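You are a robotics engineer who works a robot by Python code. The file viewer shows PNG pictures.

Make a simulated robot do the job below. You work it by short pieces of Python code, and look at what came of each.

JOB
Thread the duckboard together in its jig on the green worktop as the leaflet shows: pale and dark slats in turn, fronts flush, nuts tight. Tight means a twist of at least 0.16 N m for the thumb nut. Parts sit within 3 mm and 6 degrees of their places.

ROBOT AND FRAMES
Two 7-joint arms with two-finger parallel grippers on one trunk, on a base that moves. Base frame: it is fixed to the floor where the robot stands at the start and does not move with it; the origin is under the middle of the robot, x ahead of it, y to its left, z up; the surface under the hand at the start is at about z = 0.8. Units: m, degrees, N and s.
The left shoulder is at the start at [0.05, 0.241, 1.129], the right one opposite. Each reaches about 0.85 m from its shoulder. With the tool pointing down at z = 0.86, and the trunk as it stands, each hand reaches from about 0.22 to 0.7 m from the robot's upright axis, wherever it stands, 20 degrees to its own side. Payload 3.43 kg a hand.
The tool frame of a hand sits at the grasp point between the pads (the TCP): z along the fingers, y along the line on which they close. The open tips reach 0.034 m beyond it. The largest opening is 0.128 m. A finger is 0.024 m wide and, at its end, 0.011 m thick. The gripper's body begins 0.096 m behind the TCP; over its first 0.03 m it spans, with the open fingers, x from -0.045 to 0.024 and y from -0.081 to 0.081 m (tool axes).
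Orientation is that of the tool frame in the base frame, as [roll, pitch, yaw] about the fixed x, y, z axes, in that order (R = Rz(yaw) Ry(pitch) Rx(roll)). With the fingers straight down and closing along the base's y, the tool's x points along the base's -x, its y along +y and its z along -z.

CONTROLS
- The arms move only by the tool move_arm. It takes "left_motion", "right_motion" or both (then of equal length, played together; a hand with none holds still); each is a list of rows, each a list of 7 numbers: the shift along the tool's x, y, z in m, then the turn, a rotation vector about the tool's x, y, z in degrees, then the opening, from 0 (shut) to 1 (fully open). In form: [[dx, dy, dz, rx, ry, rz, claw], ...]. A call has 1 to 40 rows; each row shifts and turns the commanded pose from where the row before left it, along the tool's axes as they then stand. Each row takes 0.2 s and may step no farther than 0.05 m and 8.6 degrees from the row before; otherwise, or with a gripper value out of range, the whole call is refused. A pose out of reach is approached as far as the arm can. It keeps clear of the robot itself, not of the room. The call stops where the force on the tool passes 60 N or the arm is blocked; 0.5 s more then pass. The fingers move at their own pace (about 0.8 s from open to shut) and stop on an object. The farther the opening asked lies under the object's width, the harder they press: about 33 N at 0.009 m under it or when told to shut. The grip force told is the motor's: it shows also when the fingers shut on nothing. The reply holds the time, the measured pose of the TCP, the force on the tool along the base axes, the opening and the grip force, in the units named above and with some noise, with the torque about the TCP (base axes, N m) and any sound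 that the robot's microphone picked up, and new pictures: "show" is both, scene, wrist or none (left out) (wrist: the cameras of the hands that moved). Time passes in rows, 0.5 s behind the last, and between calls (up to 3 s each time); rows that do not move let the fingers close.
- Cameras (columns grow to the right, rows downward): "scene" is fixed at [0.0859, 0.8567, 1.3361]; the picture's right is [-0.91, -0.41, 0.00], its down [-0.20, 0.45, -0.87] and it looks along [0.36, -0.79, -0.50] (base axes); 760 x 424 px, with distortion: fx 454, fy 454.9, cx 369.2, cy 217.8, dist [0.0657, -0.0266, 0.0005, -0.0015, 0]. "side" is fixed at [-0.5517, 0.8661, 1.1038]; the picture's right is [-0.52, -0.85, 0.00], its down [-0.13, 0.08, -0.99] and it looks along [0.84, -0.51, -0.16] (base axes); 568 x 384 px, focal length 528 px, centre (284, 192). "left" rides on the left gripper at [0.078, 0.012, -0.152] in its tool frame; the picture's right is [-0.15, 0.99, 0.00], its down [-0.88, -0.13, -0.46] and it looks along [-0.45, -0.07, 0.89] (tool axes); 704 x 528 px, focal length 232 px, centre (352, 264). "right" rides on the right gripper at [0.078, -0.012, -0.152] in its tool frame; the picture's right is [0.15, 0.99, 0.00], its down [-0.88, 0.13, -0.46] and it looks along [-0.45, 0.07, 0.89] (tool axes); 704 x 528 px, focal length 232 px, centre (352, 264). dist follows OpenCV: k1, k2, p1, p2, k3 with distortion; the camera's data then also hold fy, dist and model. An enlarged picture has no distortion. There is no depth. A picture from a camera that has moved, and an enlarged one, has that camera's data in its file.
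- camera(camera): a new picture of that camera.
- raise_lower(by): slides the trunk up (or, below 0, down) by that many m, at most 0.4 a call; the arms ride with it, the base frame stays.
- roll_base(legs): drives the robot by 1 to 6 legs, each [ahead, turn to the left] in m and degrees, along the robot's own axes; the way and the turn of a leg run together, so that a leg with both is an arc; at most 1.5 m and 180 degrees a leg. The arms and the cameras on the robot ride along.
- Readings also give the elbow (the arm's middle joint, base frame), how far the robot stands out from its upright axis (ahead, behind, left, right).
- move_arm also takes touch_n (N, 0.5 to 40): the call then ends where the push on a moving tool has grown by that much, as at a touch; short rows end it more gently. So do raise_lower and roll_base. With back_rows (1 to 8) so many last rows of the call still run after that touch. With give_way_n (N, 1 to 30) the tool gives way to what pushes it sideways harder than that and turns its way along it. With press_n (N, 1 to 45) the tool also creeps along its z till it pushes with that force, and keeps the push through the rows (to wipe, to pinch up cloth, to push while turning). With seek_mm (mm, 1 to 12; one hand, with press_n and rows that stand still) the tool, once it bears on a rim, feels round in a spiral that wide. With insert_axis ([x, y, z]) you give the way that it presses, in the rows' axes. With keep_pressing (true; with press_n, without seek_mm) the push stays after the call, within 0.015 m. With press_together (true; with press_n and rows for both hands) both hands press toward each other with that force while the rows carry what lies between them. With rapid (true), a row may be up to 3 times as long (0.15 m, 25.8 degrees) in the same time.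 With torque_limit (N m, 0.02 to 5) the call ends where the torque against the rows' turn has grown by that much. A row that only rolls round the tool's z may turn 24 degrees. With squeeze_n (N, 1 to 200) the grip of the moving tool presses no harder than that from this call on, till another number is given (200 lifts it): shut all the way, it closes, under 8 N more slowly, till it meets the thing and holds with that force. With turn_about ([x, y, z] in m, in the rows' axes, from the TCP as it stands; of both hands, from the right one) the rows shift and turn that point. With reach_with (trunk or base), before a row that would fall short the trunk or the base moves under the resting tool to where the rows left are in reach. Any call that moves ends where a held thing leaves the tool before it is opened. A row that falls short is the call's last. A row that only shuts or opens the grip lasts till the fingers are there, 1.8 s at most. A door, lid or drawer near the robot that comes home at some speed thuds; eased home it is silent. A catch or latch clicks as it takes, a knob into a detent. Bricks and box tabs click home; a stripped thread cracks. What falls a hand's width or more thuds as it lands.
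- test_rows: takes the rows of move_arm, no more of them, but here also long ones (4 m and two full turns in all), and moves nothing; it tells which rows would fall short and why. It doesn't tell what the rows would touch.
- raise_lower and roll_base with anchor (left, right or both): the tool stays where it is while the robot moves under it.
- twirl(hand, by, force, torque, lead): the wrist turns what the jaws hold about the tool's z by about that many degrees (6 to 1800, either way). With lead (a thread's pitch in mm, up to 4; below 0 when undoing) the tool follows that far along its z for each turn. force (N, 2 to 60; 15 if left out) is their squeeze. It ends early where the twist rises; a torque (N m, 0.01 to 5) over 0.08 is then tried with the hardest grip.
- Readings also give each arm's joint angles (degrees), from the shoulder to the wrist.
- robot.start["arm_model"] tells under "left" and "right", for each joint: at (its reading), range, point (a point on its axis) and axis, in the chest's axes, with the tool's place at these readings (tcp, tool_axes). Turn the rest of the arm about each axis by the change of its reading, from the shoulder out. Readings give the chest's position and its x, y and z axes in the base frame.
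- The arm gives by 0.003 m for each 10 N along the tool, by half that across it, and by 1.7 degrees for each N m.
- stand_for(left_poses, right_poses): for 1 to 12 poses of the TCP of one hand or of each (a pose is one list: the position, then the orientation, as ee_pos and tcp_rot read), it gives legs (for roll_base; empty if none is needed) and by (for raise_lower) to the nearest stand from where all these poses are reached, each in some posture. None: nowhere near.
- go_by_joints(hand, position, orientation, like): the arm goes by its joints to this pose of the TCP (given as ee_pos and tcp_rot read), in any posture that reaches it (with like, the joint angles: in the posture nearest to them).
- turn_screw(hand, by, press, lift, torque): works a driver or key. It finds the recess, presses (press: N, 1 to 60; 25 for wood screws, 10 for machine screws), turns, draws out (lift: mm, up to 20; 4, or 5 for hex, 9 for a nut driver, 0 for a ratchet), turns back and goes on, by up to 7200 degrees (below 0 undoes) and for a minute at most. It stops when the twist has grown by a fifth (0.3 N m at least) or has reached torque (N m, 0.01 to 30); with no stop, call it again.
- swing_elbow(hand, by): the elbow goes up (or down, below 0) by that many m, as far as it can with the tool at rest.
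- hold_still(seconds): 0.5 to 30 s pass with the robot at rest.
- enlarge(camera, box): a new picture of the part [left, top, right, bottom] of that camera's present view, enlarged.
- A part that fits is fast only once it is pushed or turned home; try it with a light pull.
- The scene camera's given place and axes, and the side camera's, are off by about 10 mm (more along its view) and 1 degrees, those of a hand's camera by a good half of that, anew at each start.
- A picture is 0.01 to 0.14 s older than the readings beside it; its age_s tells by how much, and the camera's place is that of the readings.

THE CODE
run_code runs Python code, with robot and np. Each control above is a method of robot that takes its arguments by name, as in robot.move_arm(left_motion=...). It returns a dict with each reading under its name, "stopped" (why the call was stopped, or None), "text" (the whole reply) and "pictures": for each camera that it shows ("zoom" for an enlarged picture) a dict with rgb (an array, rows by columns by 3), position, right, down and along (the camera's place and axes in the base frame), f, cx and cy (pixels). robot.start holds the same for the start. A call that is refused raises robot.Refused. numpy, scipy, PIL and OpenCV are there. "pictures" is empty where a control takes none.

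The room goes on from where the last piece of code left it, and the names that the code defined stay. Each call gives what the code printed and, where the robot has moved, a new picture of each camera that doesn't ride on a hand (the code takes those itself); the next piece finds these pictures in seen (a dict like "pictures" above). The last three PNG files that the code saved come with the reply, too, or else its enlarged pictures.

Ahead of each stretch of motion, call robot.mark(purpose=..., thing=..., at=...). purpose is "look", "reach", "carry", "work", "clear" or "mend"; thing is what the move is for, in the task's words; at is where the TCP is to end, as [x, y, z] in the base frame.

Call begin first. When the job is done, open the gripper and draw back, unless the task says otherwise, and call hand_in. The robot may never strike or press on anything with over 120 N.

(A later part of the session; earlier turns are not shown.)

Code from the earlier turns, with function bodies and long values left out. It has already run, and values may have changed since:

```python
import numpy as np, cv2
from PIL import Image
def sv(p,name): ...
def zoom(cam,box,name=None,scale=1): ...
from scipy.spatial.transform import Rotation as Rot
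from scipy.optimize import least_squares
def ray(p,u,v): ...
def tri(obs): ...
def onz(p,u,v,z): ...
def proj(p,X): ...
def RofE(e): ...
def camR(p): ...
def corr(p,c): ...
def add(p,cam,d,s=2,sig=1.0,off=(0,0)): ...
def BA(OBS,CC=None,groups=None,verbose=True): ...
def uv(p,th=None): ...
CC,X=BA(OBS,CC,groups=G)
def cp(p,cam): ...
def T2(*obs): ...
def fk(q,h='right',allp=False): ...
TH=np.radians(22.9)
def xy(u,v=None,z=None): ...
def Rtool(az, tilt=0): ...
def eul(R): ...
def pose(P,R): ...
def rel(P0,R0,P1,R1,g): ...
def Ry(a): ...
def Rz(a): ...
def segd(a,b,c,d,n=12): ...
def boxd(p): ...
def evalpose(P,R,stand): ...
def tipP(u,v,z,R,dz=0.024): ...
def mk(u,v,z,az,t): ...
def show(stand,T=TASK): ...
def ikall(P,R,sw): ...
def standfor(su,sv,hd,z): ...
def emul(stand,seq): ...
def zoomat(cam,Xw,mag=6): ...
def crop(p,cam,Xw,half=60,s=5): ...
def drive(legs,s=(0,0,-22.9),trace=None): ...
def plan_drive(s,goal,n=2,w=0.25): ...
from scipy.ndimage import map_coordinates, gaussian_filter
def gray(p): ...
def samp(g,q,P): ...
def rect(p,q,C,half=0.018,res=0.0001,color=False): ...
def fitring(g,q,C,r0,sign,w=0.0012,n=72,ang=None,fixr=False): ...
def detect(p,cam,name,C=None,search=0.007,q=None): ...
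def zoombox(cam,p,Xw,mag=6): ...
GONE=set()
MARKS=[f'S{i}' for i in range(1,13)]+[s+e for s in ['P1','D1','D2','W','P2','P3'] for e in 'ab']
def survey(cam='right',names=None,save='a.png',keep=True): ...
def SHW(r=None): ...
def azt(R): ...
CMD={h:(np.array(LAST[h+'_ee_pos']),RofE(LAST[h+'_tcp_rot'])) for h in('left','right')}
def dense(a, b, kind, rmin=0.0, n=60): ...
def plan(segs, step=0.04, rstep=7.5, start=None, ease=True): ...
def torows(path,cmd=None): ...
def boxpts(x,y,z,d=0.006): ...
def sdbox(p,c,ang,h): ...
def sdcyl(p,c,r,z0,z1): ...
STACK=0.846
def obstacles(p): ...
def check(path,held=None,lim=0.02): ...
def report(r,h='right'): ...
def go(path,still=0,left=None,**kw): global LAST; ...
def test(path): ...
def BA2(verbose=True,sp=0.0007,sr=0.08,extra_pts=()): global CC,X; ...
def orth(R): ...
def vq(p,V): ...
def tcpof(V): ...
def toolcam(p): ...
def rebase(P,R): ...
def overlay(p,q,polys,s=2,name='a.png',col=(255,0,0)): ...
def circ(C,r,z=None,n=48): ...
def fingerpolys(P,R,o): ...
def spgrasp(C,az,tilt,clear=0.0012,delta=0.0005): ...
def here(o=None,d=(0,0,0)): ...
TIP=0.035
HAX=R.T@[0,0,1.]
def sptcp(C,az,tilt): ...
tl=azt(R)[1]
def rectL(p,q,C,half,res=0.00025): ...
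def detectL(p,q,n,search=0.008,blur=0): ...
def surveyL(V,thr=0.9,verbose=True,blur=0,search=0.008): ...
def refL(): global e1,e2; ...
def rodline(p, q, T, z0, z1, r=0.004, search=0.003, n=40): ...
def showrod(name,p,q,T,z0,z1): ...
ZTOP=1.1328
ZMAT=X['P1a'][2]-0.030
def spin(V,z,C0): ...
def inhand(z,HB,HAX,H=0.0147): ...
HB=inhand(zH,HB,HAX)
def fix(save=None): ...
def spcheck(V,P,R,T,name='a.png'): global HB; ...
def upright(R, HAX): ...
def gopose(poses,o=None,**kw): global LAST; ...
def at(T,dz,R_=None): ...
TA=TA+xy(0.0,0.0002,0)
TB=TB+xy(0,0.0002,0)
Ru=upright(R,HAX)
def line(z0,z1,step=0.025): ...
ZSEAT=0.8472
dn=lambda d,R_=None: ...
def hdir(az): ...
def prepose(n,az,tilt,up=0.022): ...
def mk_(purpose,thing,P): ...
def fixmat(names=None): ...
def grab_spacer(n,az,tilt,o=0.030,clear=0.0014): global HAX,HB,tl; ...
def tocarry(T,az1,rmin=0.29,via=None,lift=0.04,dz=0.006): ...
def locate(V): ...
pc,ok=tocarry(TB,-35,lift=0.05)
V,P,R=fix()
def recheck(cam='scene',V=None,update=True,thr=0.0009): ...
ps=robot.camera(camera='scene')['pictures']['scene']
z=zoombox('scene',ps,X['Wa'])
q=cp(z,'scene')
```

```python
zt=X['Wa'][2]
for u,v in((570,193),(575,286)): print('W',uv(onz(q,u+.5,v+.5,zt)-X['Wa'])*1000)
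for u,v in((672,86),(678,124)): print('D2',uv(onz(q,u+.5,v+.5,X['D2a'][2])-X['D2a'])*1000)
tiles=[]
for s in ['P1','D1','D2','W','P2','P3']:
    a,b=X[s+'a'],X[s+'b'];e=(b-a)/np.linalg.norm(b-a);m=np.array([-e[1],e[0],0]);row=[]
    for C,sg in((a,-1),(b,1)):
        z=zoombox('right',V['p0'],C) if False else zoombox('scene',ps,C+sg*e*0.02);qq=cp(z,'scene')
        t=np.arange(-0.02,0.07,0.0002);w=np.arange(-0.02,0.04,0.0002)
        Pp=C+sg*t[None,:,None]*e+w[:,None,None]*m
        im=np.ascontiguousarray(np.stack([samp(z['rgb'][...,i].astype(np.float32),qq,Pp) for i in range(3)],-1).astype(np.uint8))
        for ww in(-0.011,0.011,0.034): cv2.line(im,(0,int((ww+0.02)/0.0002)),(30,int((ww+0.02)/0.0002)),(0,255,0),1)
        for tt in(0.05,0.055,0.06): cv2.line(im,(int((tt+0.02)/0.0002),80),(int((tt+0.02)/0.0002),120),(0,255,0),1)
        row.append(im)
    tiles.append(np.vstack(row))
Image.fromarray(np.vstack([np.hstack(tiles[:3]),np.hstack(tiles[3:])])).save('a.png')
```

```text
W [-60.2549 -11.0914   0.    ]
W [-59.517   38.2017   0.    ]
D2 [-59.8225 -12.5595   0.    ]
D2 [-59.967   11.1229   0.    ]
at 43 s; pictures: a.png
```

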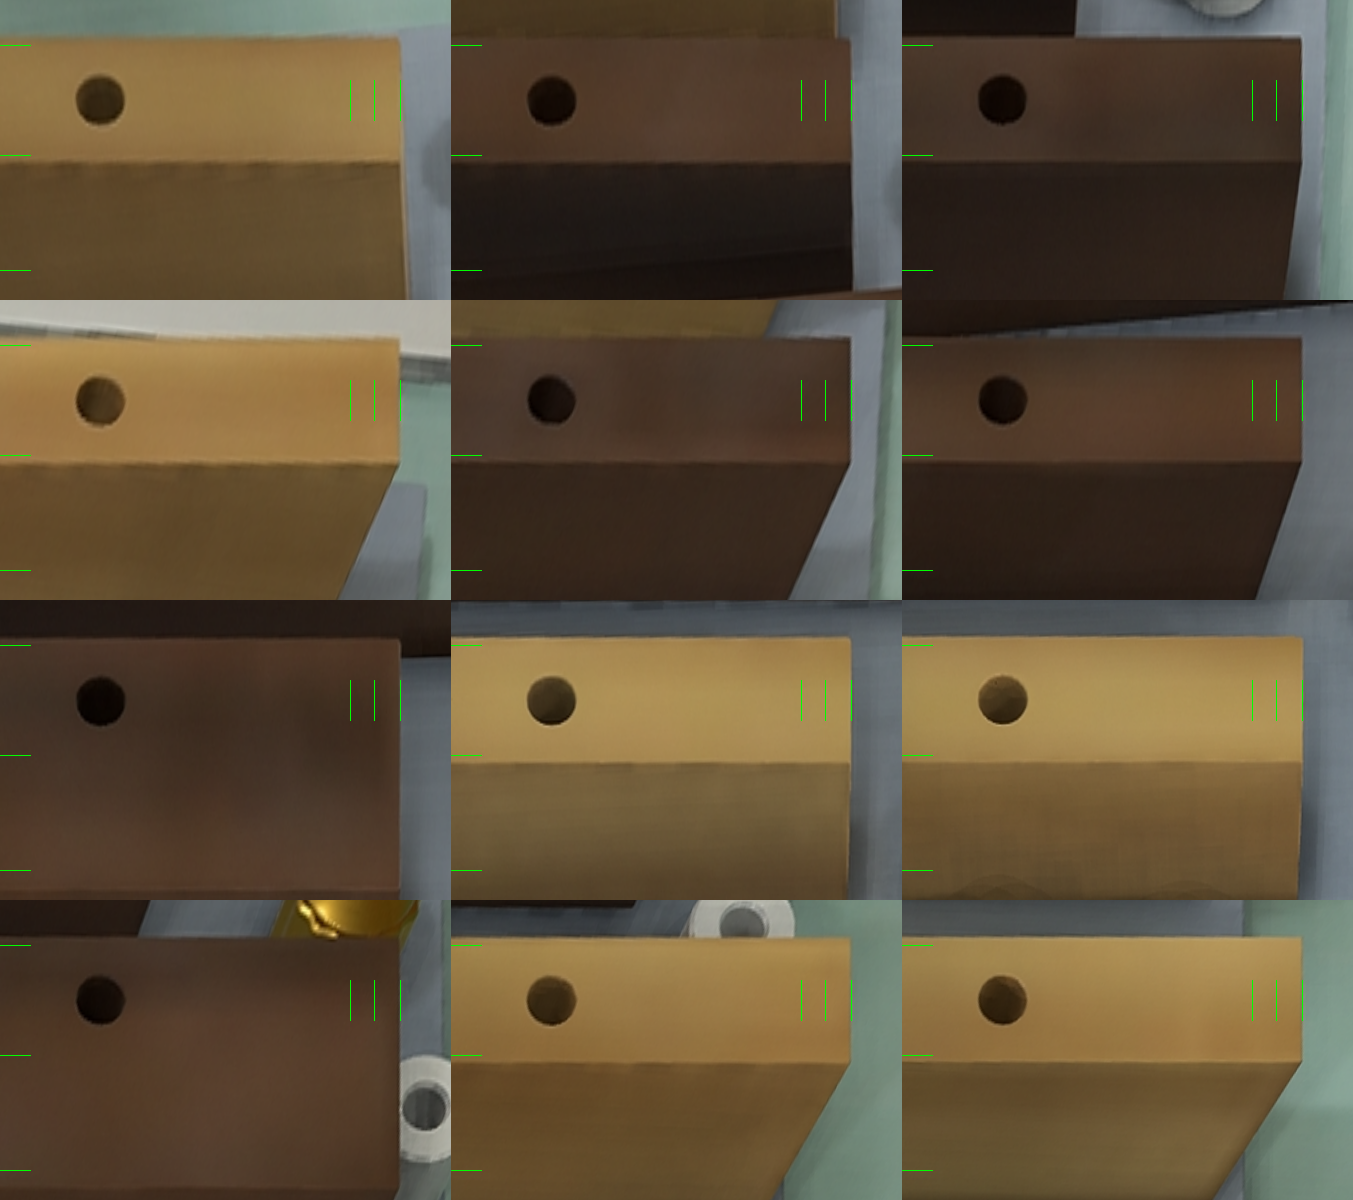

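```python
def obstacles(p):
    o={}
    for n in [f'S{i}' for i in range(1,13)]+['N1','N2']:
        if n not in GONE: o[n]=sdcyl(p,X[n],0.011 if n[0]=='S' else 0.0137,ZMAT,ZMAT+(0.015 if n[0]=='S' else 0.018))
    for s in ['P1','D1','D2','W','P2','P3']:
        if s in GONE: continue
        a,b=X[s+'a'],X[s+'b'];ang=np.arctan2(*(b-a)[1::-1]);c=(a+b)/2;hh=(c[2]-ZMAT)/2;c[2]-=hh
        if s=='W': c=c+Rz(ang)@[0,0.0125,0]
        o[s]=sdbox(p,c,ang,np.array([0.18,0.025 if s=='W' else 0.0125,hh]))
    for n in('rA','rB'): o[n]=sdcyl(p,X[n],0.004,0.846,ZTOP)
    c=(X['rA']+X['rB'])/2;c[2]=(0.80+STACK)/2
    o['stack']=sdbox(p,c,TH,np.array([0.0125,0.18,(STACK-0.8)/2]));o['jig']=sdbox(p,np.r_[c[:2],0.8236]+xy(0.0125,0,0),TH,np.array([0.025,0.19,0.0236]))
    q=p@Rz(TH);a=np.array([0.575,0.80]);b=np.array([0.745,1.065]);s=np.clip((q[:,[0,2]]-a)@(b-a)/((b-a)@(b-a)),0,1)
    o['leaf']=np.hypot(np.linalg.norm(q[:,[0,2]]-a-s[:,None]*(b-a),axis=1),np.maximum(np.abs(q[:,1]+0.443)-0.22,0))
    o['shelf']=sdbox(q,np.array([0.92,-0.3,0.96]),0,np.array([0.103,0.48,0.035]));o['washer']=sdbox(q,np.array([0.7,0.63,0.4]),0,np.array([0.3,0.31,0.45]))
    o['rack']=-0.72-(-q[:,1])*-1 if False else q[:,1]+0.74
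    o['mat']=p[:,2]-ZMAT
    return o
STACK=ZSEAT
def enter(T,depth=0.022):
    global Ru
    P,R=CMD['right'];Ru=upright(R,HAX);z0=(P+R@HB)[2]-T[2]
    r=gopose([at(T,z,Ru) for z in(max(z0-0.002,0.003),0.001,-0.002,-0.006,-0.011,-0.016,-depth)],touch_n=7)
    V,P,R=fix();rebase(P,R);C=spcheck(V,P,R,T)
    return r['stopped'] is None and C[2]<T[2]-0.015
def slide(T,zseat,stop=0.0015,step=0.025):
    global Ru
    P,R=CMD['right'];Ru=upright(R,HAX);z0=(P+R@HB)[2]-T[2]
    poses=[at(T,z,Ru) for z in line(z0,zseat+stop-T[2],step)]
    pth=np.array([np.r_[p_,azt(r_),0.022] for p_,r_ in poses]);check(pth);txt=robot.test_rows(right_motion=torows(pth)[0])['text'];assert txt=='every row is in reach',txt
    r=gopose(poses,give_way_n=2)
    V,P,R=fix();rebase(P,R);C=spcheck(V,P,R,np.r_[T[:2],zseat],'b.png')
    return C[2]-zseat
if enter(TB): print('gap',slide(TB,ZSEAT))
```

```text
t 45.1 stop None | tcp [ 0.4094 -0.5516  1.147 ] err mm [-0.8  0.4  0.2] rot [-0.3  -0.32 -0.04] F [ 0.2 -0.7 -0.5] M [ 0.01  0.01 -0.01] open 0.0202 32.9
   q [82.0, 102.0, -62.0, 78.8, -97.4, 70.0, 7.8] elbow [ 0.0401 -0.3181  1.2271] chest z 1.2091
   TEXT ["right joints allow a turn about the tool's z of: [160.0, -180.0]"]
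locate n 18 [ 0.35  1.18 -0.78] [ 0.086 -0.055 -0.02 ] rms 0.7
rebase [-0.88  0.16 -0.16] [-0.25 -0.33  0.03]
in-hand shift 0.0 0.0 score 2.23
spacer - tip mm [ -0.66   0.01 -22.07] axis [-0.33  0.25]
rod 1.0 1.08 off 0.03 dir [0.7374 0.6755 0.    ] w 8.1 q 4.5
rows 12 near: {'rB': (6.7, 0), 'stack': (3.0, 11), 'jig': (3.0, 11)}
t 47.9 stop None | tcp [ 0.4086 -0.5517  0.8848] err mm [-1.6  0.3  0.1] rot [ 0.29  0.25 -0.14] F [ 0.1 -0.4 -0.7] M [ 0.01  0.01 -0.01] open 0.0202 33.1
   q [64.4, 97.5, -97.2, 76.1, -87.6, 20.2, 14.2] elbow [ 0.0657 -0.3248  1.2159] chest z 1.2091
   TEXT ["right joints allow a turn about the tool's z of: [150.0, -190.0]"]
locate n 6 [ 0.92  0.34 -0.63] [-0.009 -0.007 -0.067] rms 1.23
rebase [-0.61  0.38  0.01] [ 0.28  0.26 -0.07]
in-hand shift 0.0 0.0 score 2.21
spacer - tip mm [-0.78  0.54  1.42] axis [ 0.26 -0.29]
gap 0.001422419951398468
at 48 s; pictures: scene, side, a.png, b.png
```

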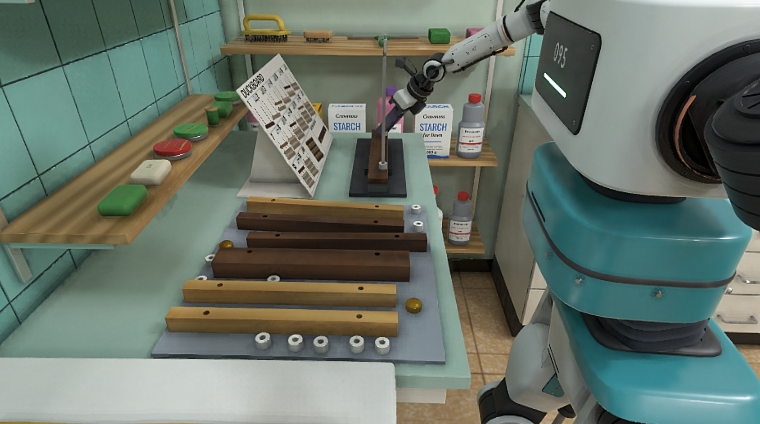

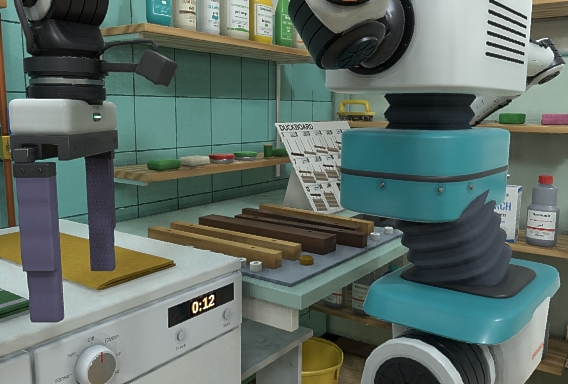

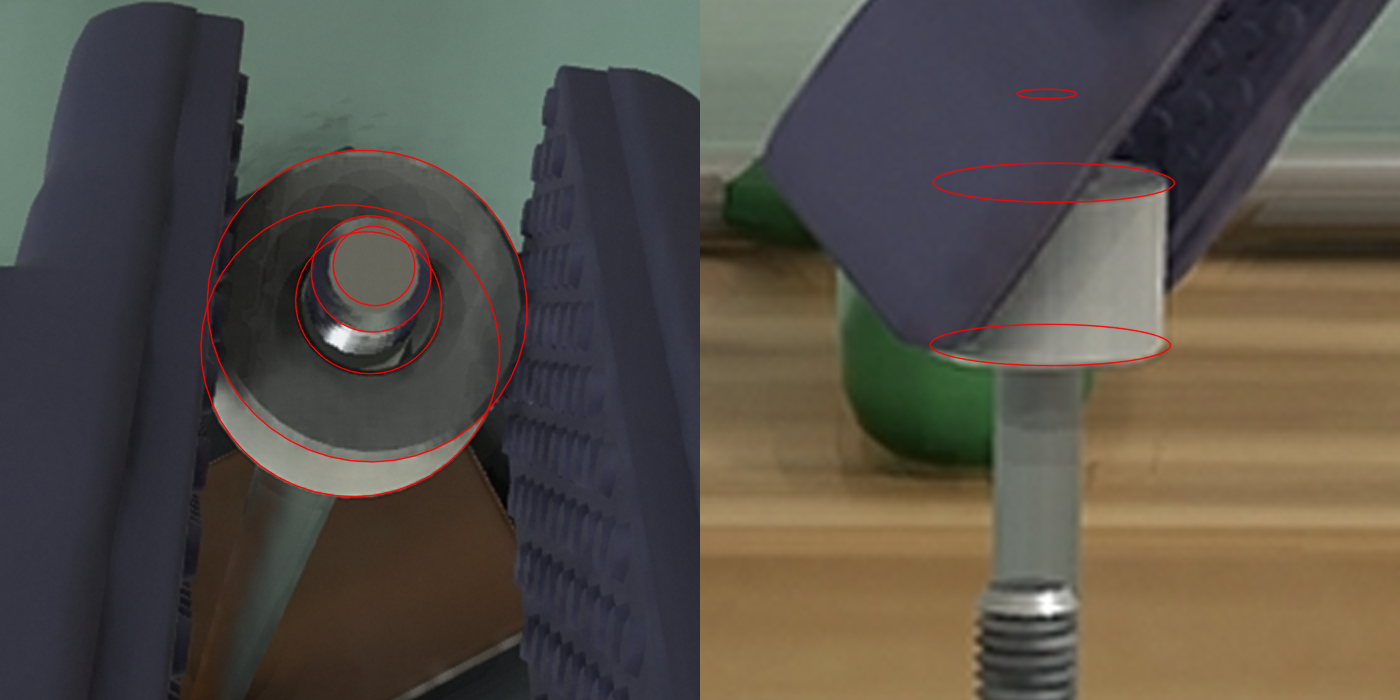

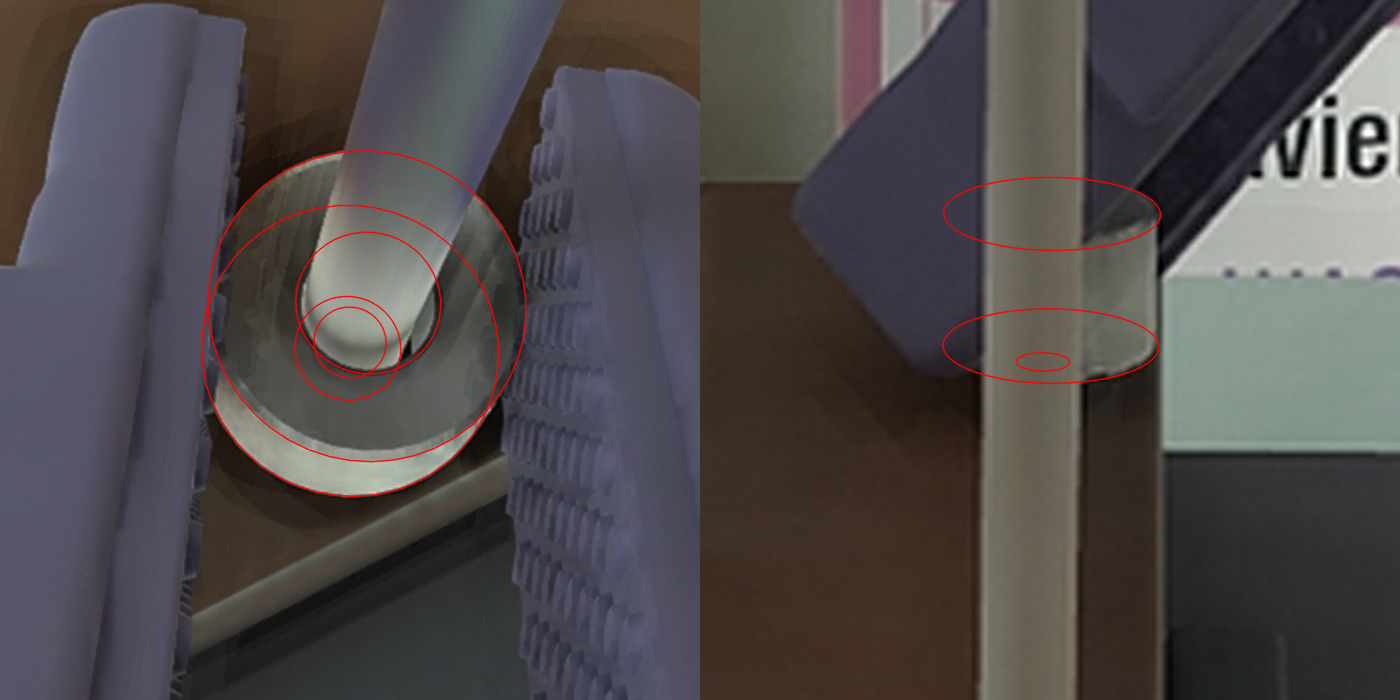

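```python
def slatgrasp(s,xb=0.13,up=0.004):
    a,b=X[s+'a'],X[s+'b'];e=(b-a);e[2]=0;e/=np.linalg.norm(e);m=np.array([-e[1],e[0],0])
    g=b-e*xb+(m*0.0125 if s=='W' else 0);g[2]=ZMAT+up+TIP
    return g,np.degrees(np.arctan2(e[1],e[0])-TH)
def release_plan(T,zseat,o=0.034,back=0.045,up=0.035):
    P,R=CMD['right'];az0,t0=azt(R);gap=(P+R@HB)[2]-zseat
    Pd=P-[0,0,max(gap-0.0003,0)];B=Pd-hdir(az0)*back+[0,0,up]
    pb=plan([(B,az0,t0,o,'lin')],start=(Pd,az0,t0,o),step=0.03)
    return np.vstack([np.r_[Pd,az0,t0,0],np.r_[Pd,az0,t0,o],pb]),(B,az0,t0,o)
def verify(*paths):
    p=np.vstack(paths);d=[np.linalg.norm(w[:3]-0.236*Rtool(w[3],w[4])[:,2]-SHW()) for w in p]
    txt=robot.test_rows(right_motion=torows(p)[0])['text'];print(txt,'| reach',round(min(d),3),round(max(d),3));return txt=='every row is in reach'
prel,s0=release_plan(TB,ZSEAT)
g,azs=slatgrasp('P3',0.1235);pre=g+[0,0,0.036];print(uv(g),azs)
p6=plan([(xy(0.362,-0.33,0.94),-18,36,0.034,'lin'),(xy(0.43,-0.14,0.94),-5,24,0.034,'lin'),(pre+[0,0,0.03],azs,0,0.034,'lin'),(pre,azs,0,0.034,'lin',0,0.6)],start=s0)
check(prel);check(p6,lim=0.04);check(np.array([np.r_[pre,azs,0,0.034],np.r_[g,azs,0,0.034]]));print(verify(prel,p6))
```

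```text
[0.573  0.2265 0.8461] -0.685733283789924
rows 6 near: {'rB': (6.7, 0), 'stack': (1.8, 0), 'jig': (1.8, 0)}
rows 23 near: {'rB': (34.7, 0), 'rA': (15.5, 5), 'P2': (28.8, 22), 'P3': (11.0, 22), 'S8': (25.1, 22), 'S9': (25.8, 22), 'mat': (40.0, 22)}
rows 2 near: {'P3': (4.5, 1), 'S8': (2.0, 1), 'S9': (6.3, 1), 'mat': (4.0, 1)}
every row is in reach | reach 0.259 0.532
True
at 48 s; pictures: scene, side
```

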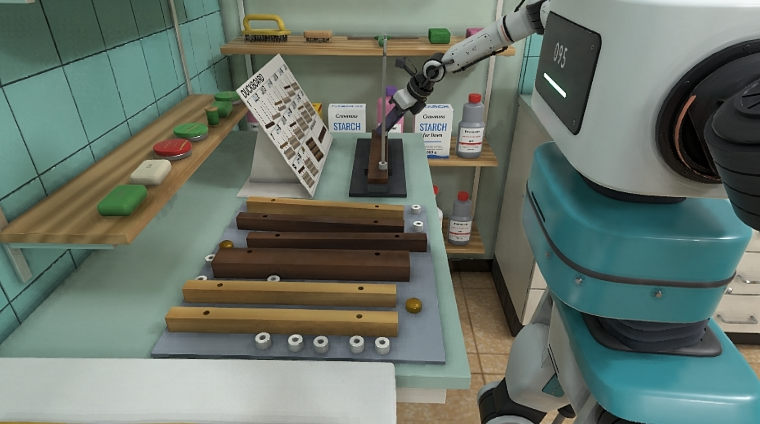

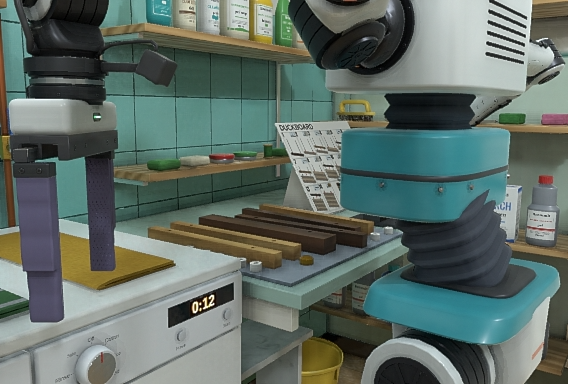

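```python
g,azs=slatgrasp('P3',0.1225);pre=g+[0,0,0.036]
p6=plan([(xy(0.35,-0.335,0.925),-20,34,0.034,'lin'),(xy(0.385,-0.18,0.925),-10,25,0.034,'lin'),(pre+[0,0,0.03],azs,0,0.034,'lin'),(pre,azs,0,0.034,'lin',0,0.6)],start=s0,step=0.042)
check(p6,lim=0.04);assert verify(prel,p6)
mk_('clear','spacer',s0[0]);r=go(prel)
mk_('reach','pale slat',g);r=go(p6)
V,P,R=fixmat();rebase(P,R);sv(V['p0'],'a.png')
ps=robot.camera(camera='scene')['pictures']['scene'];sv(zoombox('scene',ps,(X['rA']+X['rB'])/2,5),'b.png')
```

```text
rows 22 near: {'rB': (36.5, 0), 'stack': (39.2, 0), 'jig': (39.2, 0), 'rA': (27.0, 5), 'W': (37.1, 17), 'P2': (28.8, 21), 'P3': (11.0, 21), 'S8': (25.2, 21), 'S9': (25.6, 21), 'mat': (40.0, 21)}
every row is in reach | reach 0.242 0.533
t 49.8 stop None | tcp [ 0.3727 -0.5253  0.9193] err mm [-0.1  0.5  0.7] rot [-0.18 -0.25 -0.15] F [ 0.2 -0.2  0.6] M [ 0.06 -0.04  0.04] open 0.0344 0.0
   q [63.2, 108.3, -93.7, 90.2, -98.1, 22.4, 23.9] elbow [ 0.0153 -0.3115  1.2433] chest z 1.2091
   TEXT ["right joints allow a turn about the tool's z of: [150.0, -200.0]"]
t 54.6 stop None | tcp [0.5743 0.2285 0.8827] err mm [0.3 2.  0.6] rot [-0.1   0.1  -0.21] F [-0.5 -0.2  0.4] M [-0.01  0.   -0.03] open 0.0344 0.0
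   q [74.9, 0.8, -84.5, 65.1, -105.7, 88.5, 60.5] elbow [ 0.409  -0.0214  1.1349] chest z 1.2114
   TEXT ["right joints allow a turn about the tool's z of: [110.0, -230.0]"]
['S10', 'S11', 'S12', 'P1a', 'D1a', 'D2b', 'Wb', 'P2b', 'P3a', 'P3b']
locate n 10 [0.91 0.77 0.58] [0.007 0.1   0.   ] rms 1.19
rebase [2.4  1.36 0.99] [-0.12  0.12 -0.01]
at 55 s; pictures: scene, side, a.png, b.png
```

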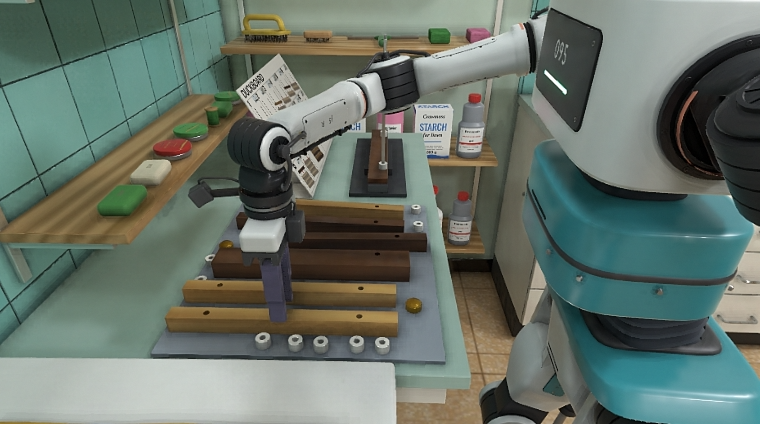

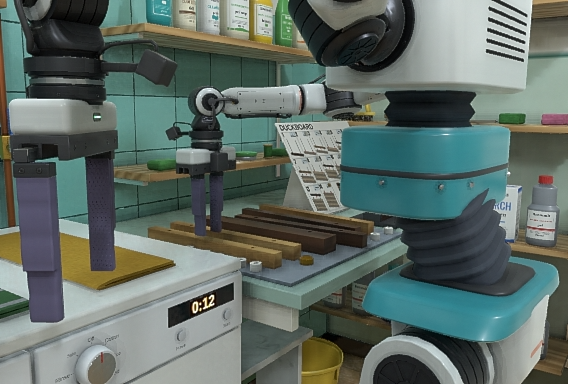

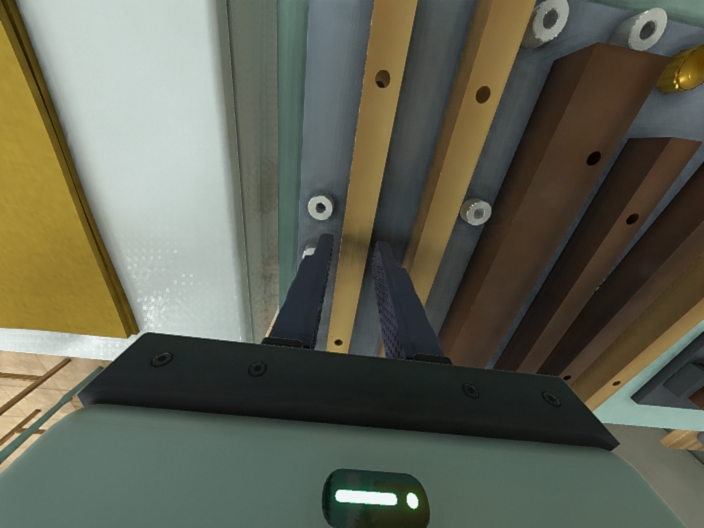

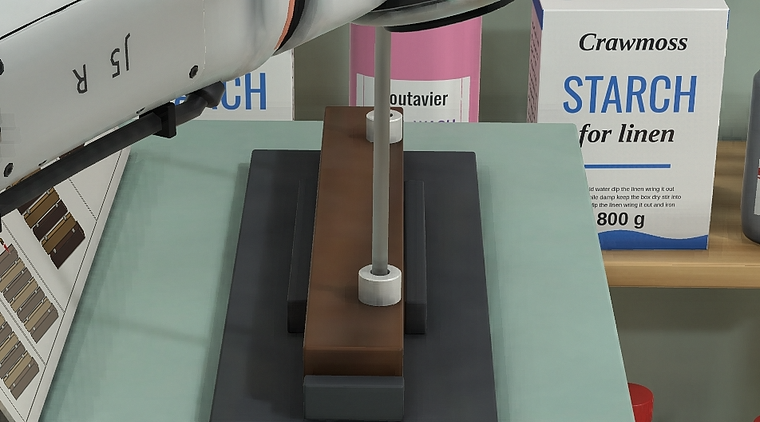

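```python
def grab_slat(s,xb,o=0.034,shift=0.0,flip=False):
    global SB,SR,SWID,SH_,SOFF
    g,azs=slatgrasp(s,xb);R_=Rtool(azs,0);P=CMD['right'][0];h=P[2]-g[2];gs=g+xy(0,shift,0)
    r=gopose([(gs+[0,0,h*0.72],R_),(gs+[0,0,h*0.35],R_),(gs+[0,0,h*0.08],R_),(gs,R_),(gs,R_)],o=[o,o,o,o,0])
    GONE.add(s)
    V,P,R=fixmat();rebase(P,R)
    z=zoombox('right',V['p0'],X[s+'b']);d=detect(z,'right',s+'b',q=vq(z,V),search=0.004);b=d['C'];print('hole b moved',np.round(uv(b-X[s+'b'])*1000,2),d['ok'],d['r'])
    SH_=b[2]-ZMAT;SWID=0.05 if s=='W' else 0.025;SOFF=0.0125 if s=='W' else 0
    e=X[s+'b']-X[s+'a'];e[2]=0;e/=np.linalg.norm(e)
    SR=R.T@np.column_stack([e,np.cross([0,0,1.],e),[0,0,1.]]);SB=R.T@(b-P)   # slat axes and top of hole b in the tool frame
    slat_inhand(V)
def slatcam(z):
    q=toolcam(z);q['position']=SR.T@(q['position']-SB);q['right'],q['down'],q['along']=(SR.T@camR(q)).T;return q
def slat_inhand(V,name='a.png'):
    global SB,SR
    p0=V['p0'];P,R=tcpof(V)
    z=zoombox('right',p0,P+R@SB);q=slatcam(z);g=gaussian_filter(gray(z),0.7)
    C,r,ok,s_=fitring(g,q,np.zeros(3),0.0048,+1,w=0.002);print('hole in hand shift',np.round(C*1000,2),'r',round(r*1000,2),'ok',ok)
    zs=[z,zoombox('right',p0,P+R@(SB+SR@[-0.055,0,0])),zoombox('right',p0,P+R@(SB+SR@[-0.11,0,0]))]
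    res={}
    for side,y0 in(('L',SOFF+SWID/2),('R',SOFF-SWID/2)):
        pts_=[]
        for zz in zs:
            qq=slatcam(zz);xs=np.arange(-0.115,0.015,0.002);ys=y0+np.arange(-0.002,0.002,0.00002)
            Pp=np.stack(list(np.meshgrid(xs,ys,indexing='ij'))+[np.zeros((len(xs),len(ys)))],-1);w=proj(qq,Pp)
            k=((w[...,0]>3)&(w[...,0]<701)&(w[...,1]>3)&(w[...,1]<525)).all(1)
            if k.sum()==0: continue
            gg=np.sqrt(sum(gaussian_filter(samp(zz['rgb'][...,c].astype(np.float32),qq,Pp[k]),(0,5),order=(0,1),mode='nearest')**2 for c in range(3)))
            pts_+=list(zip(xs[k],ys[gg.argmax(1)]))
        pts_=np.array(pts_)*1000;f=least_squares(lambda c:c[0]+c[1]*pts_[:,0]-pts_[:,1],[np.median(pts_[:,1]),0],loss='cauchy',f_scale=0.05)
        res[side]=(f.x,np.mean(np.abs(f.fun)<0.1));print(side,'edge y',round(f.x[0]-y0*1000,2),'yaw',round(np.degrees(f.x[1]),3),'inl',round(res[side][1],2))
    w=np.array([res['L'][1],res['R'][1]*(1 if SOFF else 0.5)])**3;yaw=(w@[res['L'][0][1],res['R'][0][1]])/w.sum()
    SB=SB+SR@C;SR=SR@Rz(yaw);print('SB',SB,'tilt/yaw in hand',np.round(Rot.from_matrix(SR@np.diag([1,-1,-1])).as_euler('xyz',degrees=True),2))
    ims=[]
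    for zz in (zs[0],zs[2]):
        pl=[circ(np.zeros(3),0.0048)]+[np.array([[-0.2,y,0],[0.03,y,0]]) for y in(SOFF+SWID/2,SOFF-SWID/2)]
        ims.append(overlay(zz,slatcam(zz),pl,1,None))
    if name: Image.fromarray(np.hstack(ims)).save(name)
grab_slat('P3',0.1225,shift=-0.0005)
recheck()
```

```text
t 56.4 stop None | tcp [0.5719 0.2254 0.8451] err mm [-2.1 -0.6 -1. ] rot [-0.1  -0.2  -0.11] F [ 0.8 -0.5  0.3] M [0.01 0.01 0.01] open 0.0244 33.0
   q [71.5, 1.0, -86.8, 64.3, -108.2, 84.5, 60.4] elbow [ 0.4018 -0.0195  1.1155] chest z 1.2114
   TEXT ["right joints allow a turn about the tool's z of: [130.0, -230.0]"]
['S9', 'S10', 'P1a', 'D1a', 'D2b', 'Wb', 'P2b']
locate n 7 [1.16 1.51 0.56] [-0.044 -0.046 -0.069] rms 1.12
rebase [-1.17 -0.38 -1.92] [-0.13 -0.38 -0.07]
hole b moved [ 0.06 -0.56  0.  ] 0.9722222222222222 0.004917836132738361
hole in hand shift [ 0.01 -0.    0.  ] r 4.92 ok 1.0
L edge y -0.06 yaw -0.007 inl 0.97
R edge y -0.07 yaw -0.014 inl 0.98
SB [ 0.1237 -0.0005  0.0079] tilt/yaw in hand [ 0.13 -0.38 -0.06]
{'S1': [-0.1, -0.0], 'S2': [0.1, 0.1], 'S5': [0.0, -0.0], 'S6': [0.0, -0.0], 'S7': [0.0, 0.1], 'S8': [0.0, -0.0], 'S9': [0.0, 0.1], 'P1a': [0.0, 0.0], 'D1a': [-0.0, -0.0], 'D2a': [0.0, -0.1], 'Wa': [-0.1, 0.2], 'P2a': [-0.1, 0.0], 'P2b': [-0.0, 0.1]}
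at 56 s; pictures: scene, side, a.png
```

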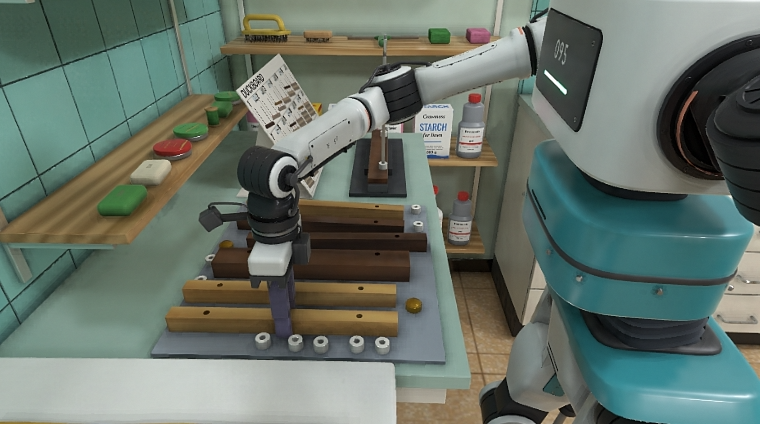

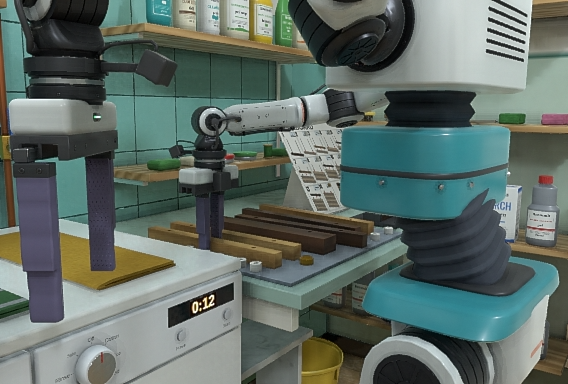

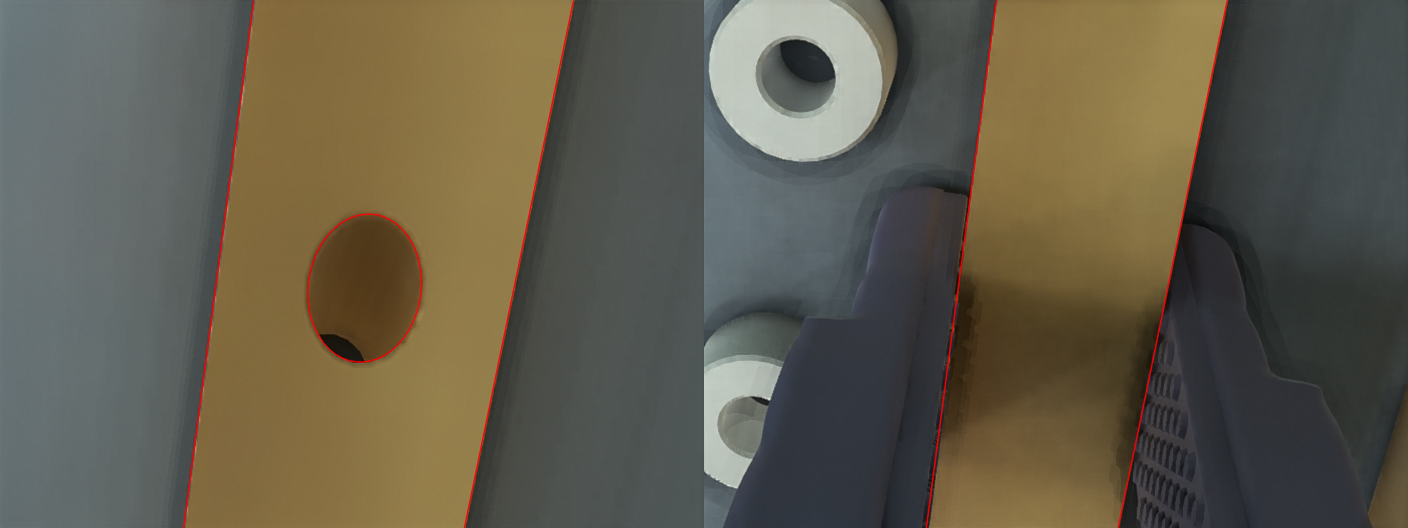

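```python
def slatpose(zbot,du=(0,0,0)):
    e=TB-TA;e[2]=0;e/=np.linalg.norm(e);Rw=np.column_stack([e,np.cross([0,0,1.],e),[0,0,1.]])
    R=Rw@SR.T;b=(TA+TB)/2+e*0.12;b[2]=zbot+SH_
    return b-R@SB+np.array(du),R
def slatpts(): return boxpts((-0.30,0.06),(SOFF-SWID/2,SOFF+SWID/2),(-SH_,0),0.008)@SR.T+SB
def slat_carry_plan(lift=0.06,via=None):
    P,R=CMD['right'];az0=azt(R)[0];Ph,Rh=slatpose(ZTOP+0.006);az1,t1=azt(Rh);zz=Ph[2]
    via=via or [(xy(0.49,-0.10,zz+0.005),-42,0,None,'lin')]
    p=plan([(P+[0,0,lift],az0,0,None,'lin')]+via+[(Ph+[0,0,0.022],az1,t1,None,'lin'),(Ph,az1,t1,None,'lin',0,0.4)],step=0.04,rstep=6.5)
    check(p,slatpts(),lim=0.04);return p,verify(p)
pc,ok=slat_carry_plan()
```

```text
rows 24 near: {'S5': (15.8, 0), 'S6': (14.8, 0), 'S7': (17.4, 0), 'S8': (9.8, 0), 'S9': (11.8, 0), 'N1': (38.4, 0), 'P2': (30.7, 1), 'mat': (19.1, 0), 'rA': (6.2, 23), 'rB': (6.2, 23)}
every row is in reach | reach 0.425 0.562
at 56 s; pictures: scene, side
```

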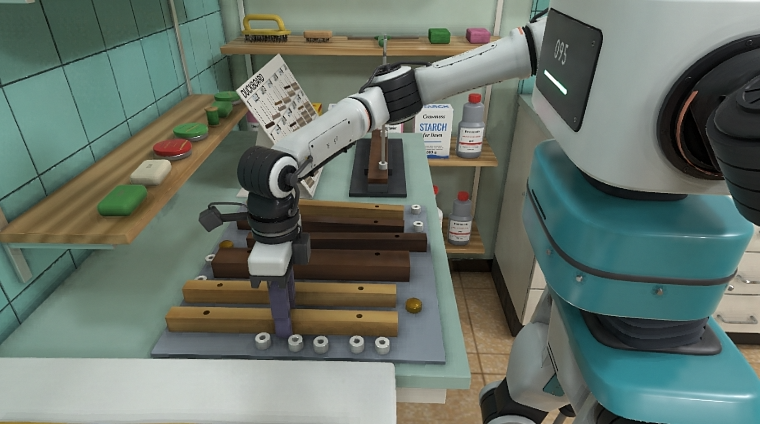

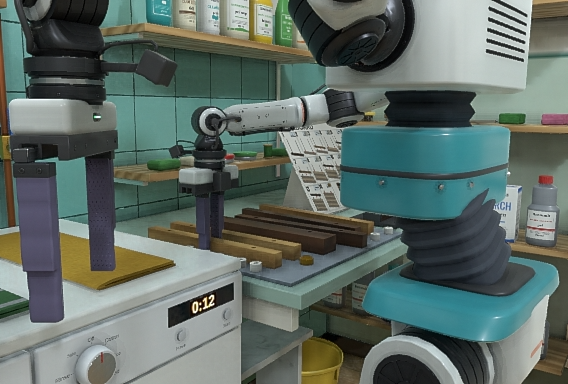

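```python
def slat_carry_plan(lift=0.06,via=None,dz=0.007):
    P,R=CMD['right'];az0=azt(R)[0];Ph,Rh=slatpose(ZTOP+dz);az1,t1=azt(Rh);zz=Ph[2]
    via=via or [(xy(0.49,-0.10,zz+0.016),-42,0,None,'lin')]
    p=plan([(P+[0,0,lift],az0,0,None,'lin')]+via+[(Ph+[0,0,0.02],az1,t1,None,'lin'),(Ph,az1,t1,None,'lin',0,0.4)],step=0.04,rstep=6.5)
    check(p,slatpts(),lim=0.04);return p,verify(p)
def slatcheck(V,P,R,name='b.png',inh=True):
    if inh: slat_inhand(V)
    Rw=R@SR;b=P+R@SB-Rw[:,2]*SH_;a=b-Rw[:,0]*0.24
    print('hole a - tip A',np.round(uv(a-TA)*1000,2),'hole b - tip B',np.round(uv(b-TB)*1000,2),'roll',round(np.degrees(uv(Rw[:,2])[0]),2))
    ps=robot.camera(camera='scene')['pictures']['scene'];zs=zoombox('scene',ps,(a+b)/2+[0,0,0.01])
    F=lambda x,y,z:P+R@SB+Rw@[x,y,z];y0,y1=SOFF-SWID/2,SOFF+SWID/2
    pl=[np.array([F(-0.3,y0,0),F(-0.3,y1,0),F(-0.3,y1,-SH_),F(-0.3,y0,-SH_),F(-0.3,y0,0),F(0.06,y0,0),F(0.06,y1,0),F(-0.3,y1,0)]),circ(F(0,0,0),.0049),circ(F(-.24,0,0),.0049),circ(TA,.0027),np.array([TA-[0,0,0.02],TA-[0,0,0.06]])]
    im=overlay(zs,cp(zs,'scene'),pl,3,None);u,v=(proj(cp(zs,'scene'),(a+b)/2+[0,0,0.01])*3).astype(int)
    Image.fromarray(im[:,max(u-450,0):u+450]).save(name)
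    return a,b
pc,ok=slat_carry_plan();assert ok
mk_('carry','pale slat',slatpose(ZSEAT+0.015)[0])
r=go(pc,still=1)
V,P,R=fix();rebase(P,R);a,b=slatcheck(V,P,R);sv(V['p0'],'c.png')
```

```text
rows 24 near: {'S5': (15.9, 0), 'S6': (14.8, 0), 'S7': (17.4, 0), 'S8': (9.8, 0), 'S9': (11.8, 0), 'N1': (38.4, 0), 'P2': (30.8, 1), 'mat': (19.1, 0), 'rA': (7.2, 23), 'rB': (7.2, 23)}
every row is in reach | reach 0.428 0.562
t 61.6 stop None | tcp [ 0.422  -0.4351  1.1764] err mm [ 0.8  0.2 -0.5] rot [-0.12  0.1  -0.16] F [ 0.7  0.  -0.9] M [ 0.   -0.04 -0.01] open 0.0244 32.9
   q [138.1, 70.3, -118.6, 54.9, -88.4, 112.7, 67.1] elbow [ 0.1741 -0.3058  1.2944] chest z 1.2112
   TEXT ["right joints allow a turn about the tool's z of: [100.0, -230.0]"]
locate n 18 [ 1.56 -0.24  0.04] [ 0.017 -0.104  0.038] rms 0.68
rebase [ 0.68 -0.34 -0.79] [-0.11  0.02 -0.09]
hole in hand shift [-0.15 -0.28  0.  ] r 4.91 ok 0.875
L edge y -0.09 yaw -0.045 inl 0.93
R edge y -0.05 yaw -0.02 inl 0.98
SB [ 0.1235 -0.0002  0.0079] tilt/yaw in hand [ 0.13 -0.38 -0.02]
hole a - tip A [ 0.83 -0.27  6.  ] hole b - tip B [ 0.29 -0.26  6.44] roll -0.11
at 62 s; pictures: scene, side, a.png, b.png, c.png
```

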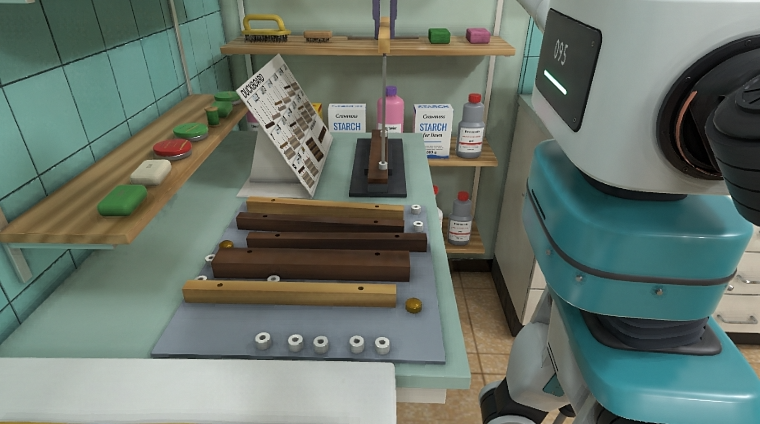

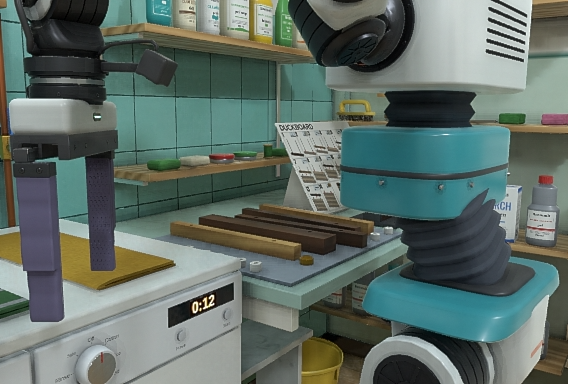

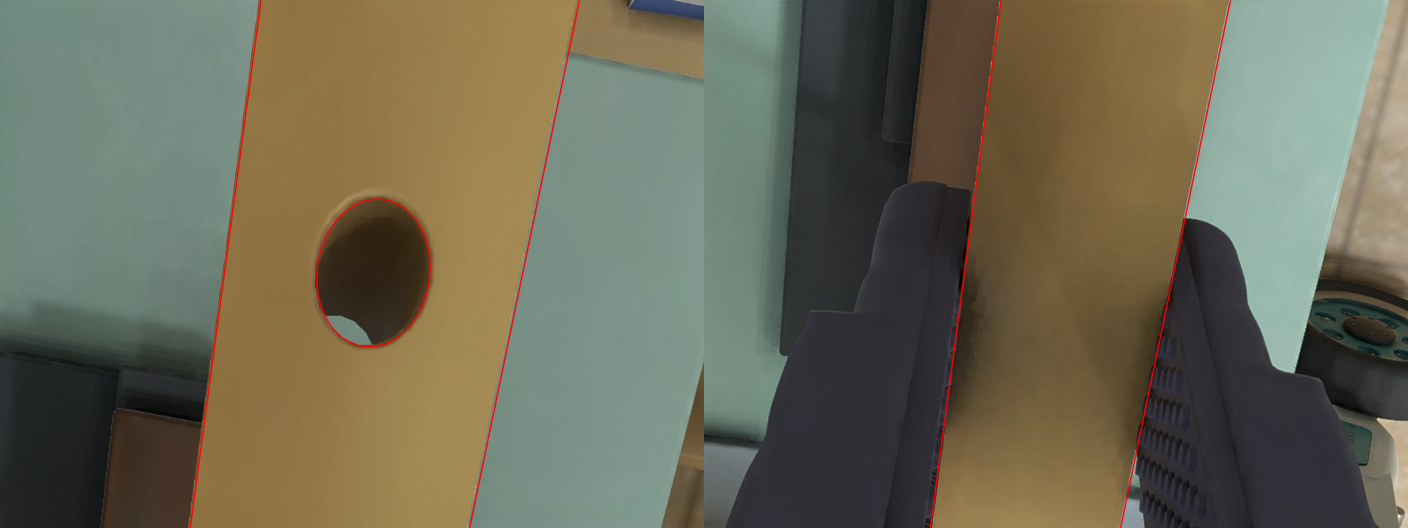

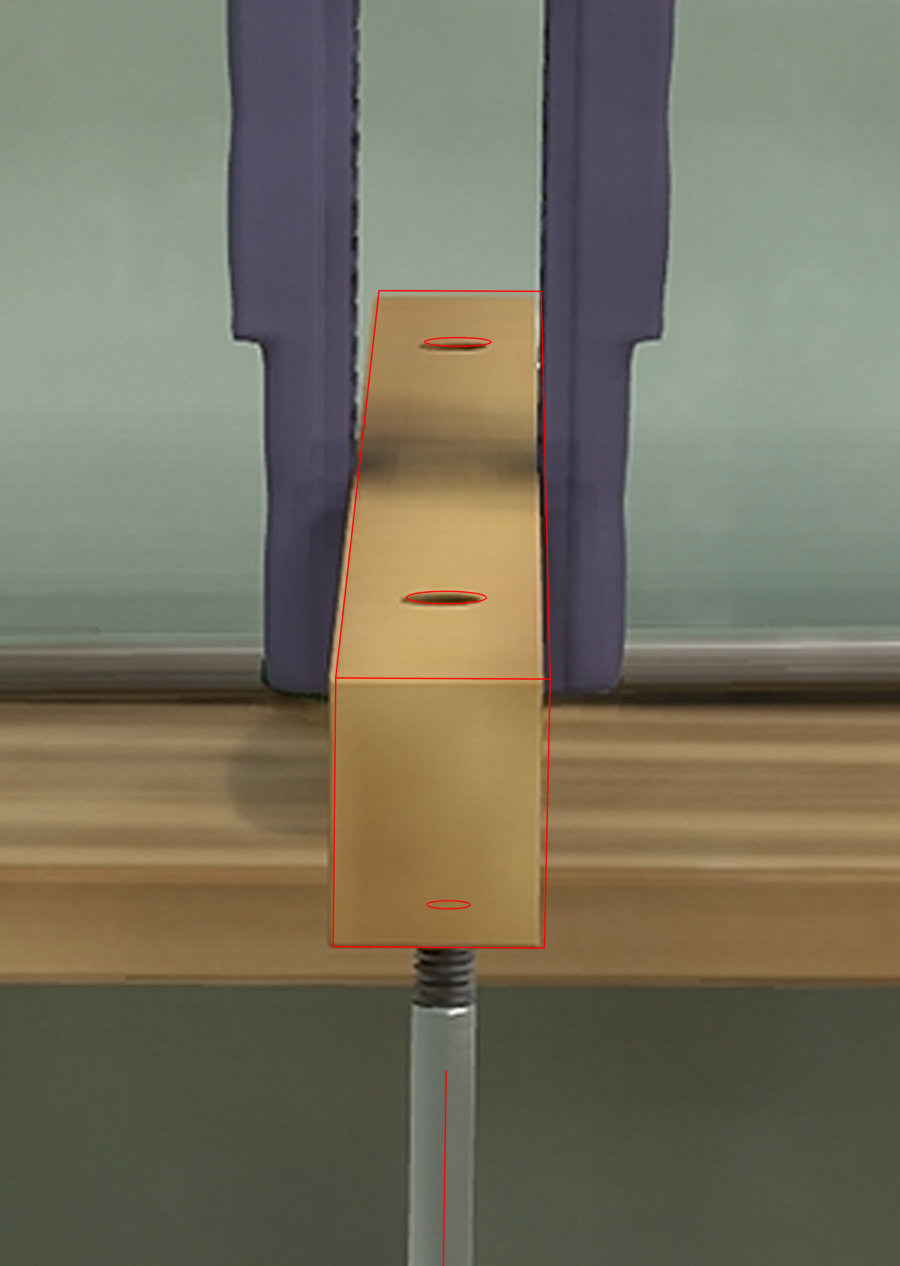

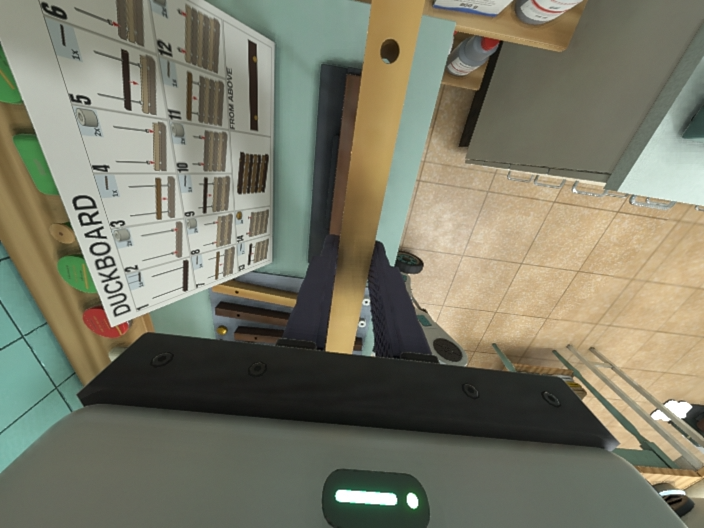

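```python
def slat_enter(depth=0.02):
    r=gopose([slatpose(ZTOP+z) for z in(0.004,0.0015,-0.002,-0.006,-0.011,-0.016,-depth)],touch_n=7)
    V,P,R=fix();rebase(P,R);a,b=slatcheck(V,P,R)
    return r['stopped'] is None and max(a[2],b[2])<ZTOP-0.012
print(slat_enter())
```

```text
t 63.5 stop None | tcp [ 0.4214 -0.4358  1.1498] err mm [ 0.1 -0.4 -0.1] rot [ 0.38  0.07 -0.1 ] F [ 0.2  4.  -0.4] M [ 0.09 -0.   -0.03] open 0.0244 33.0
   q [136.0, 73.2, -118.5, 58.1, -88.1, 110.1, 68.3] elbow [ 0.1663 -0.3141  1.2815] chest z 1.2112
   TEXT ["right joints allow a turn about the tool's z of: [100.0, -240.0]"]
locate n 17 [ 0.86 -0.62 -0.64] [-0.027 -0.125 -0.059] rms 0.62
rebase [ 0.42 -0.61 -0.66] [ 0.3  -0.06 -0.06]
hole in hand shift [ 0.05 -0.02  0.  ] r 4.91 ok 0.9861111111111112
L edge y 0.16 yaw -0.009 inl 0.88
R edge y 0.19 yaw 0.005 inl 0.98
SB [ 0.1236 -0.0002  0.0079] tilt/yaw in hand [ 0.13 -0.38 -0.02]
hole a - tip A [  0.6   -0.47 -20.05] hole b - tip B [  0.3   -0.46 -21.29] roll -0.06
True
at 64 s; pictures: scene, side, a.png, b.png
```

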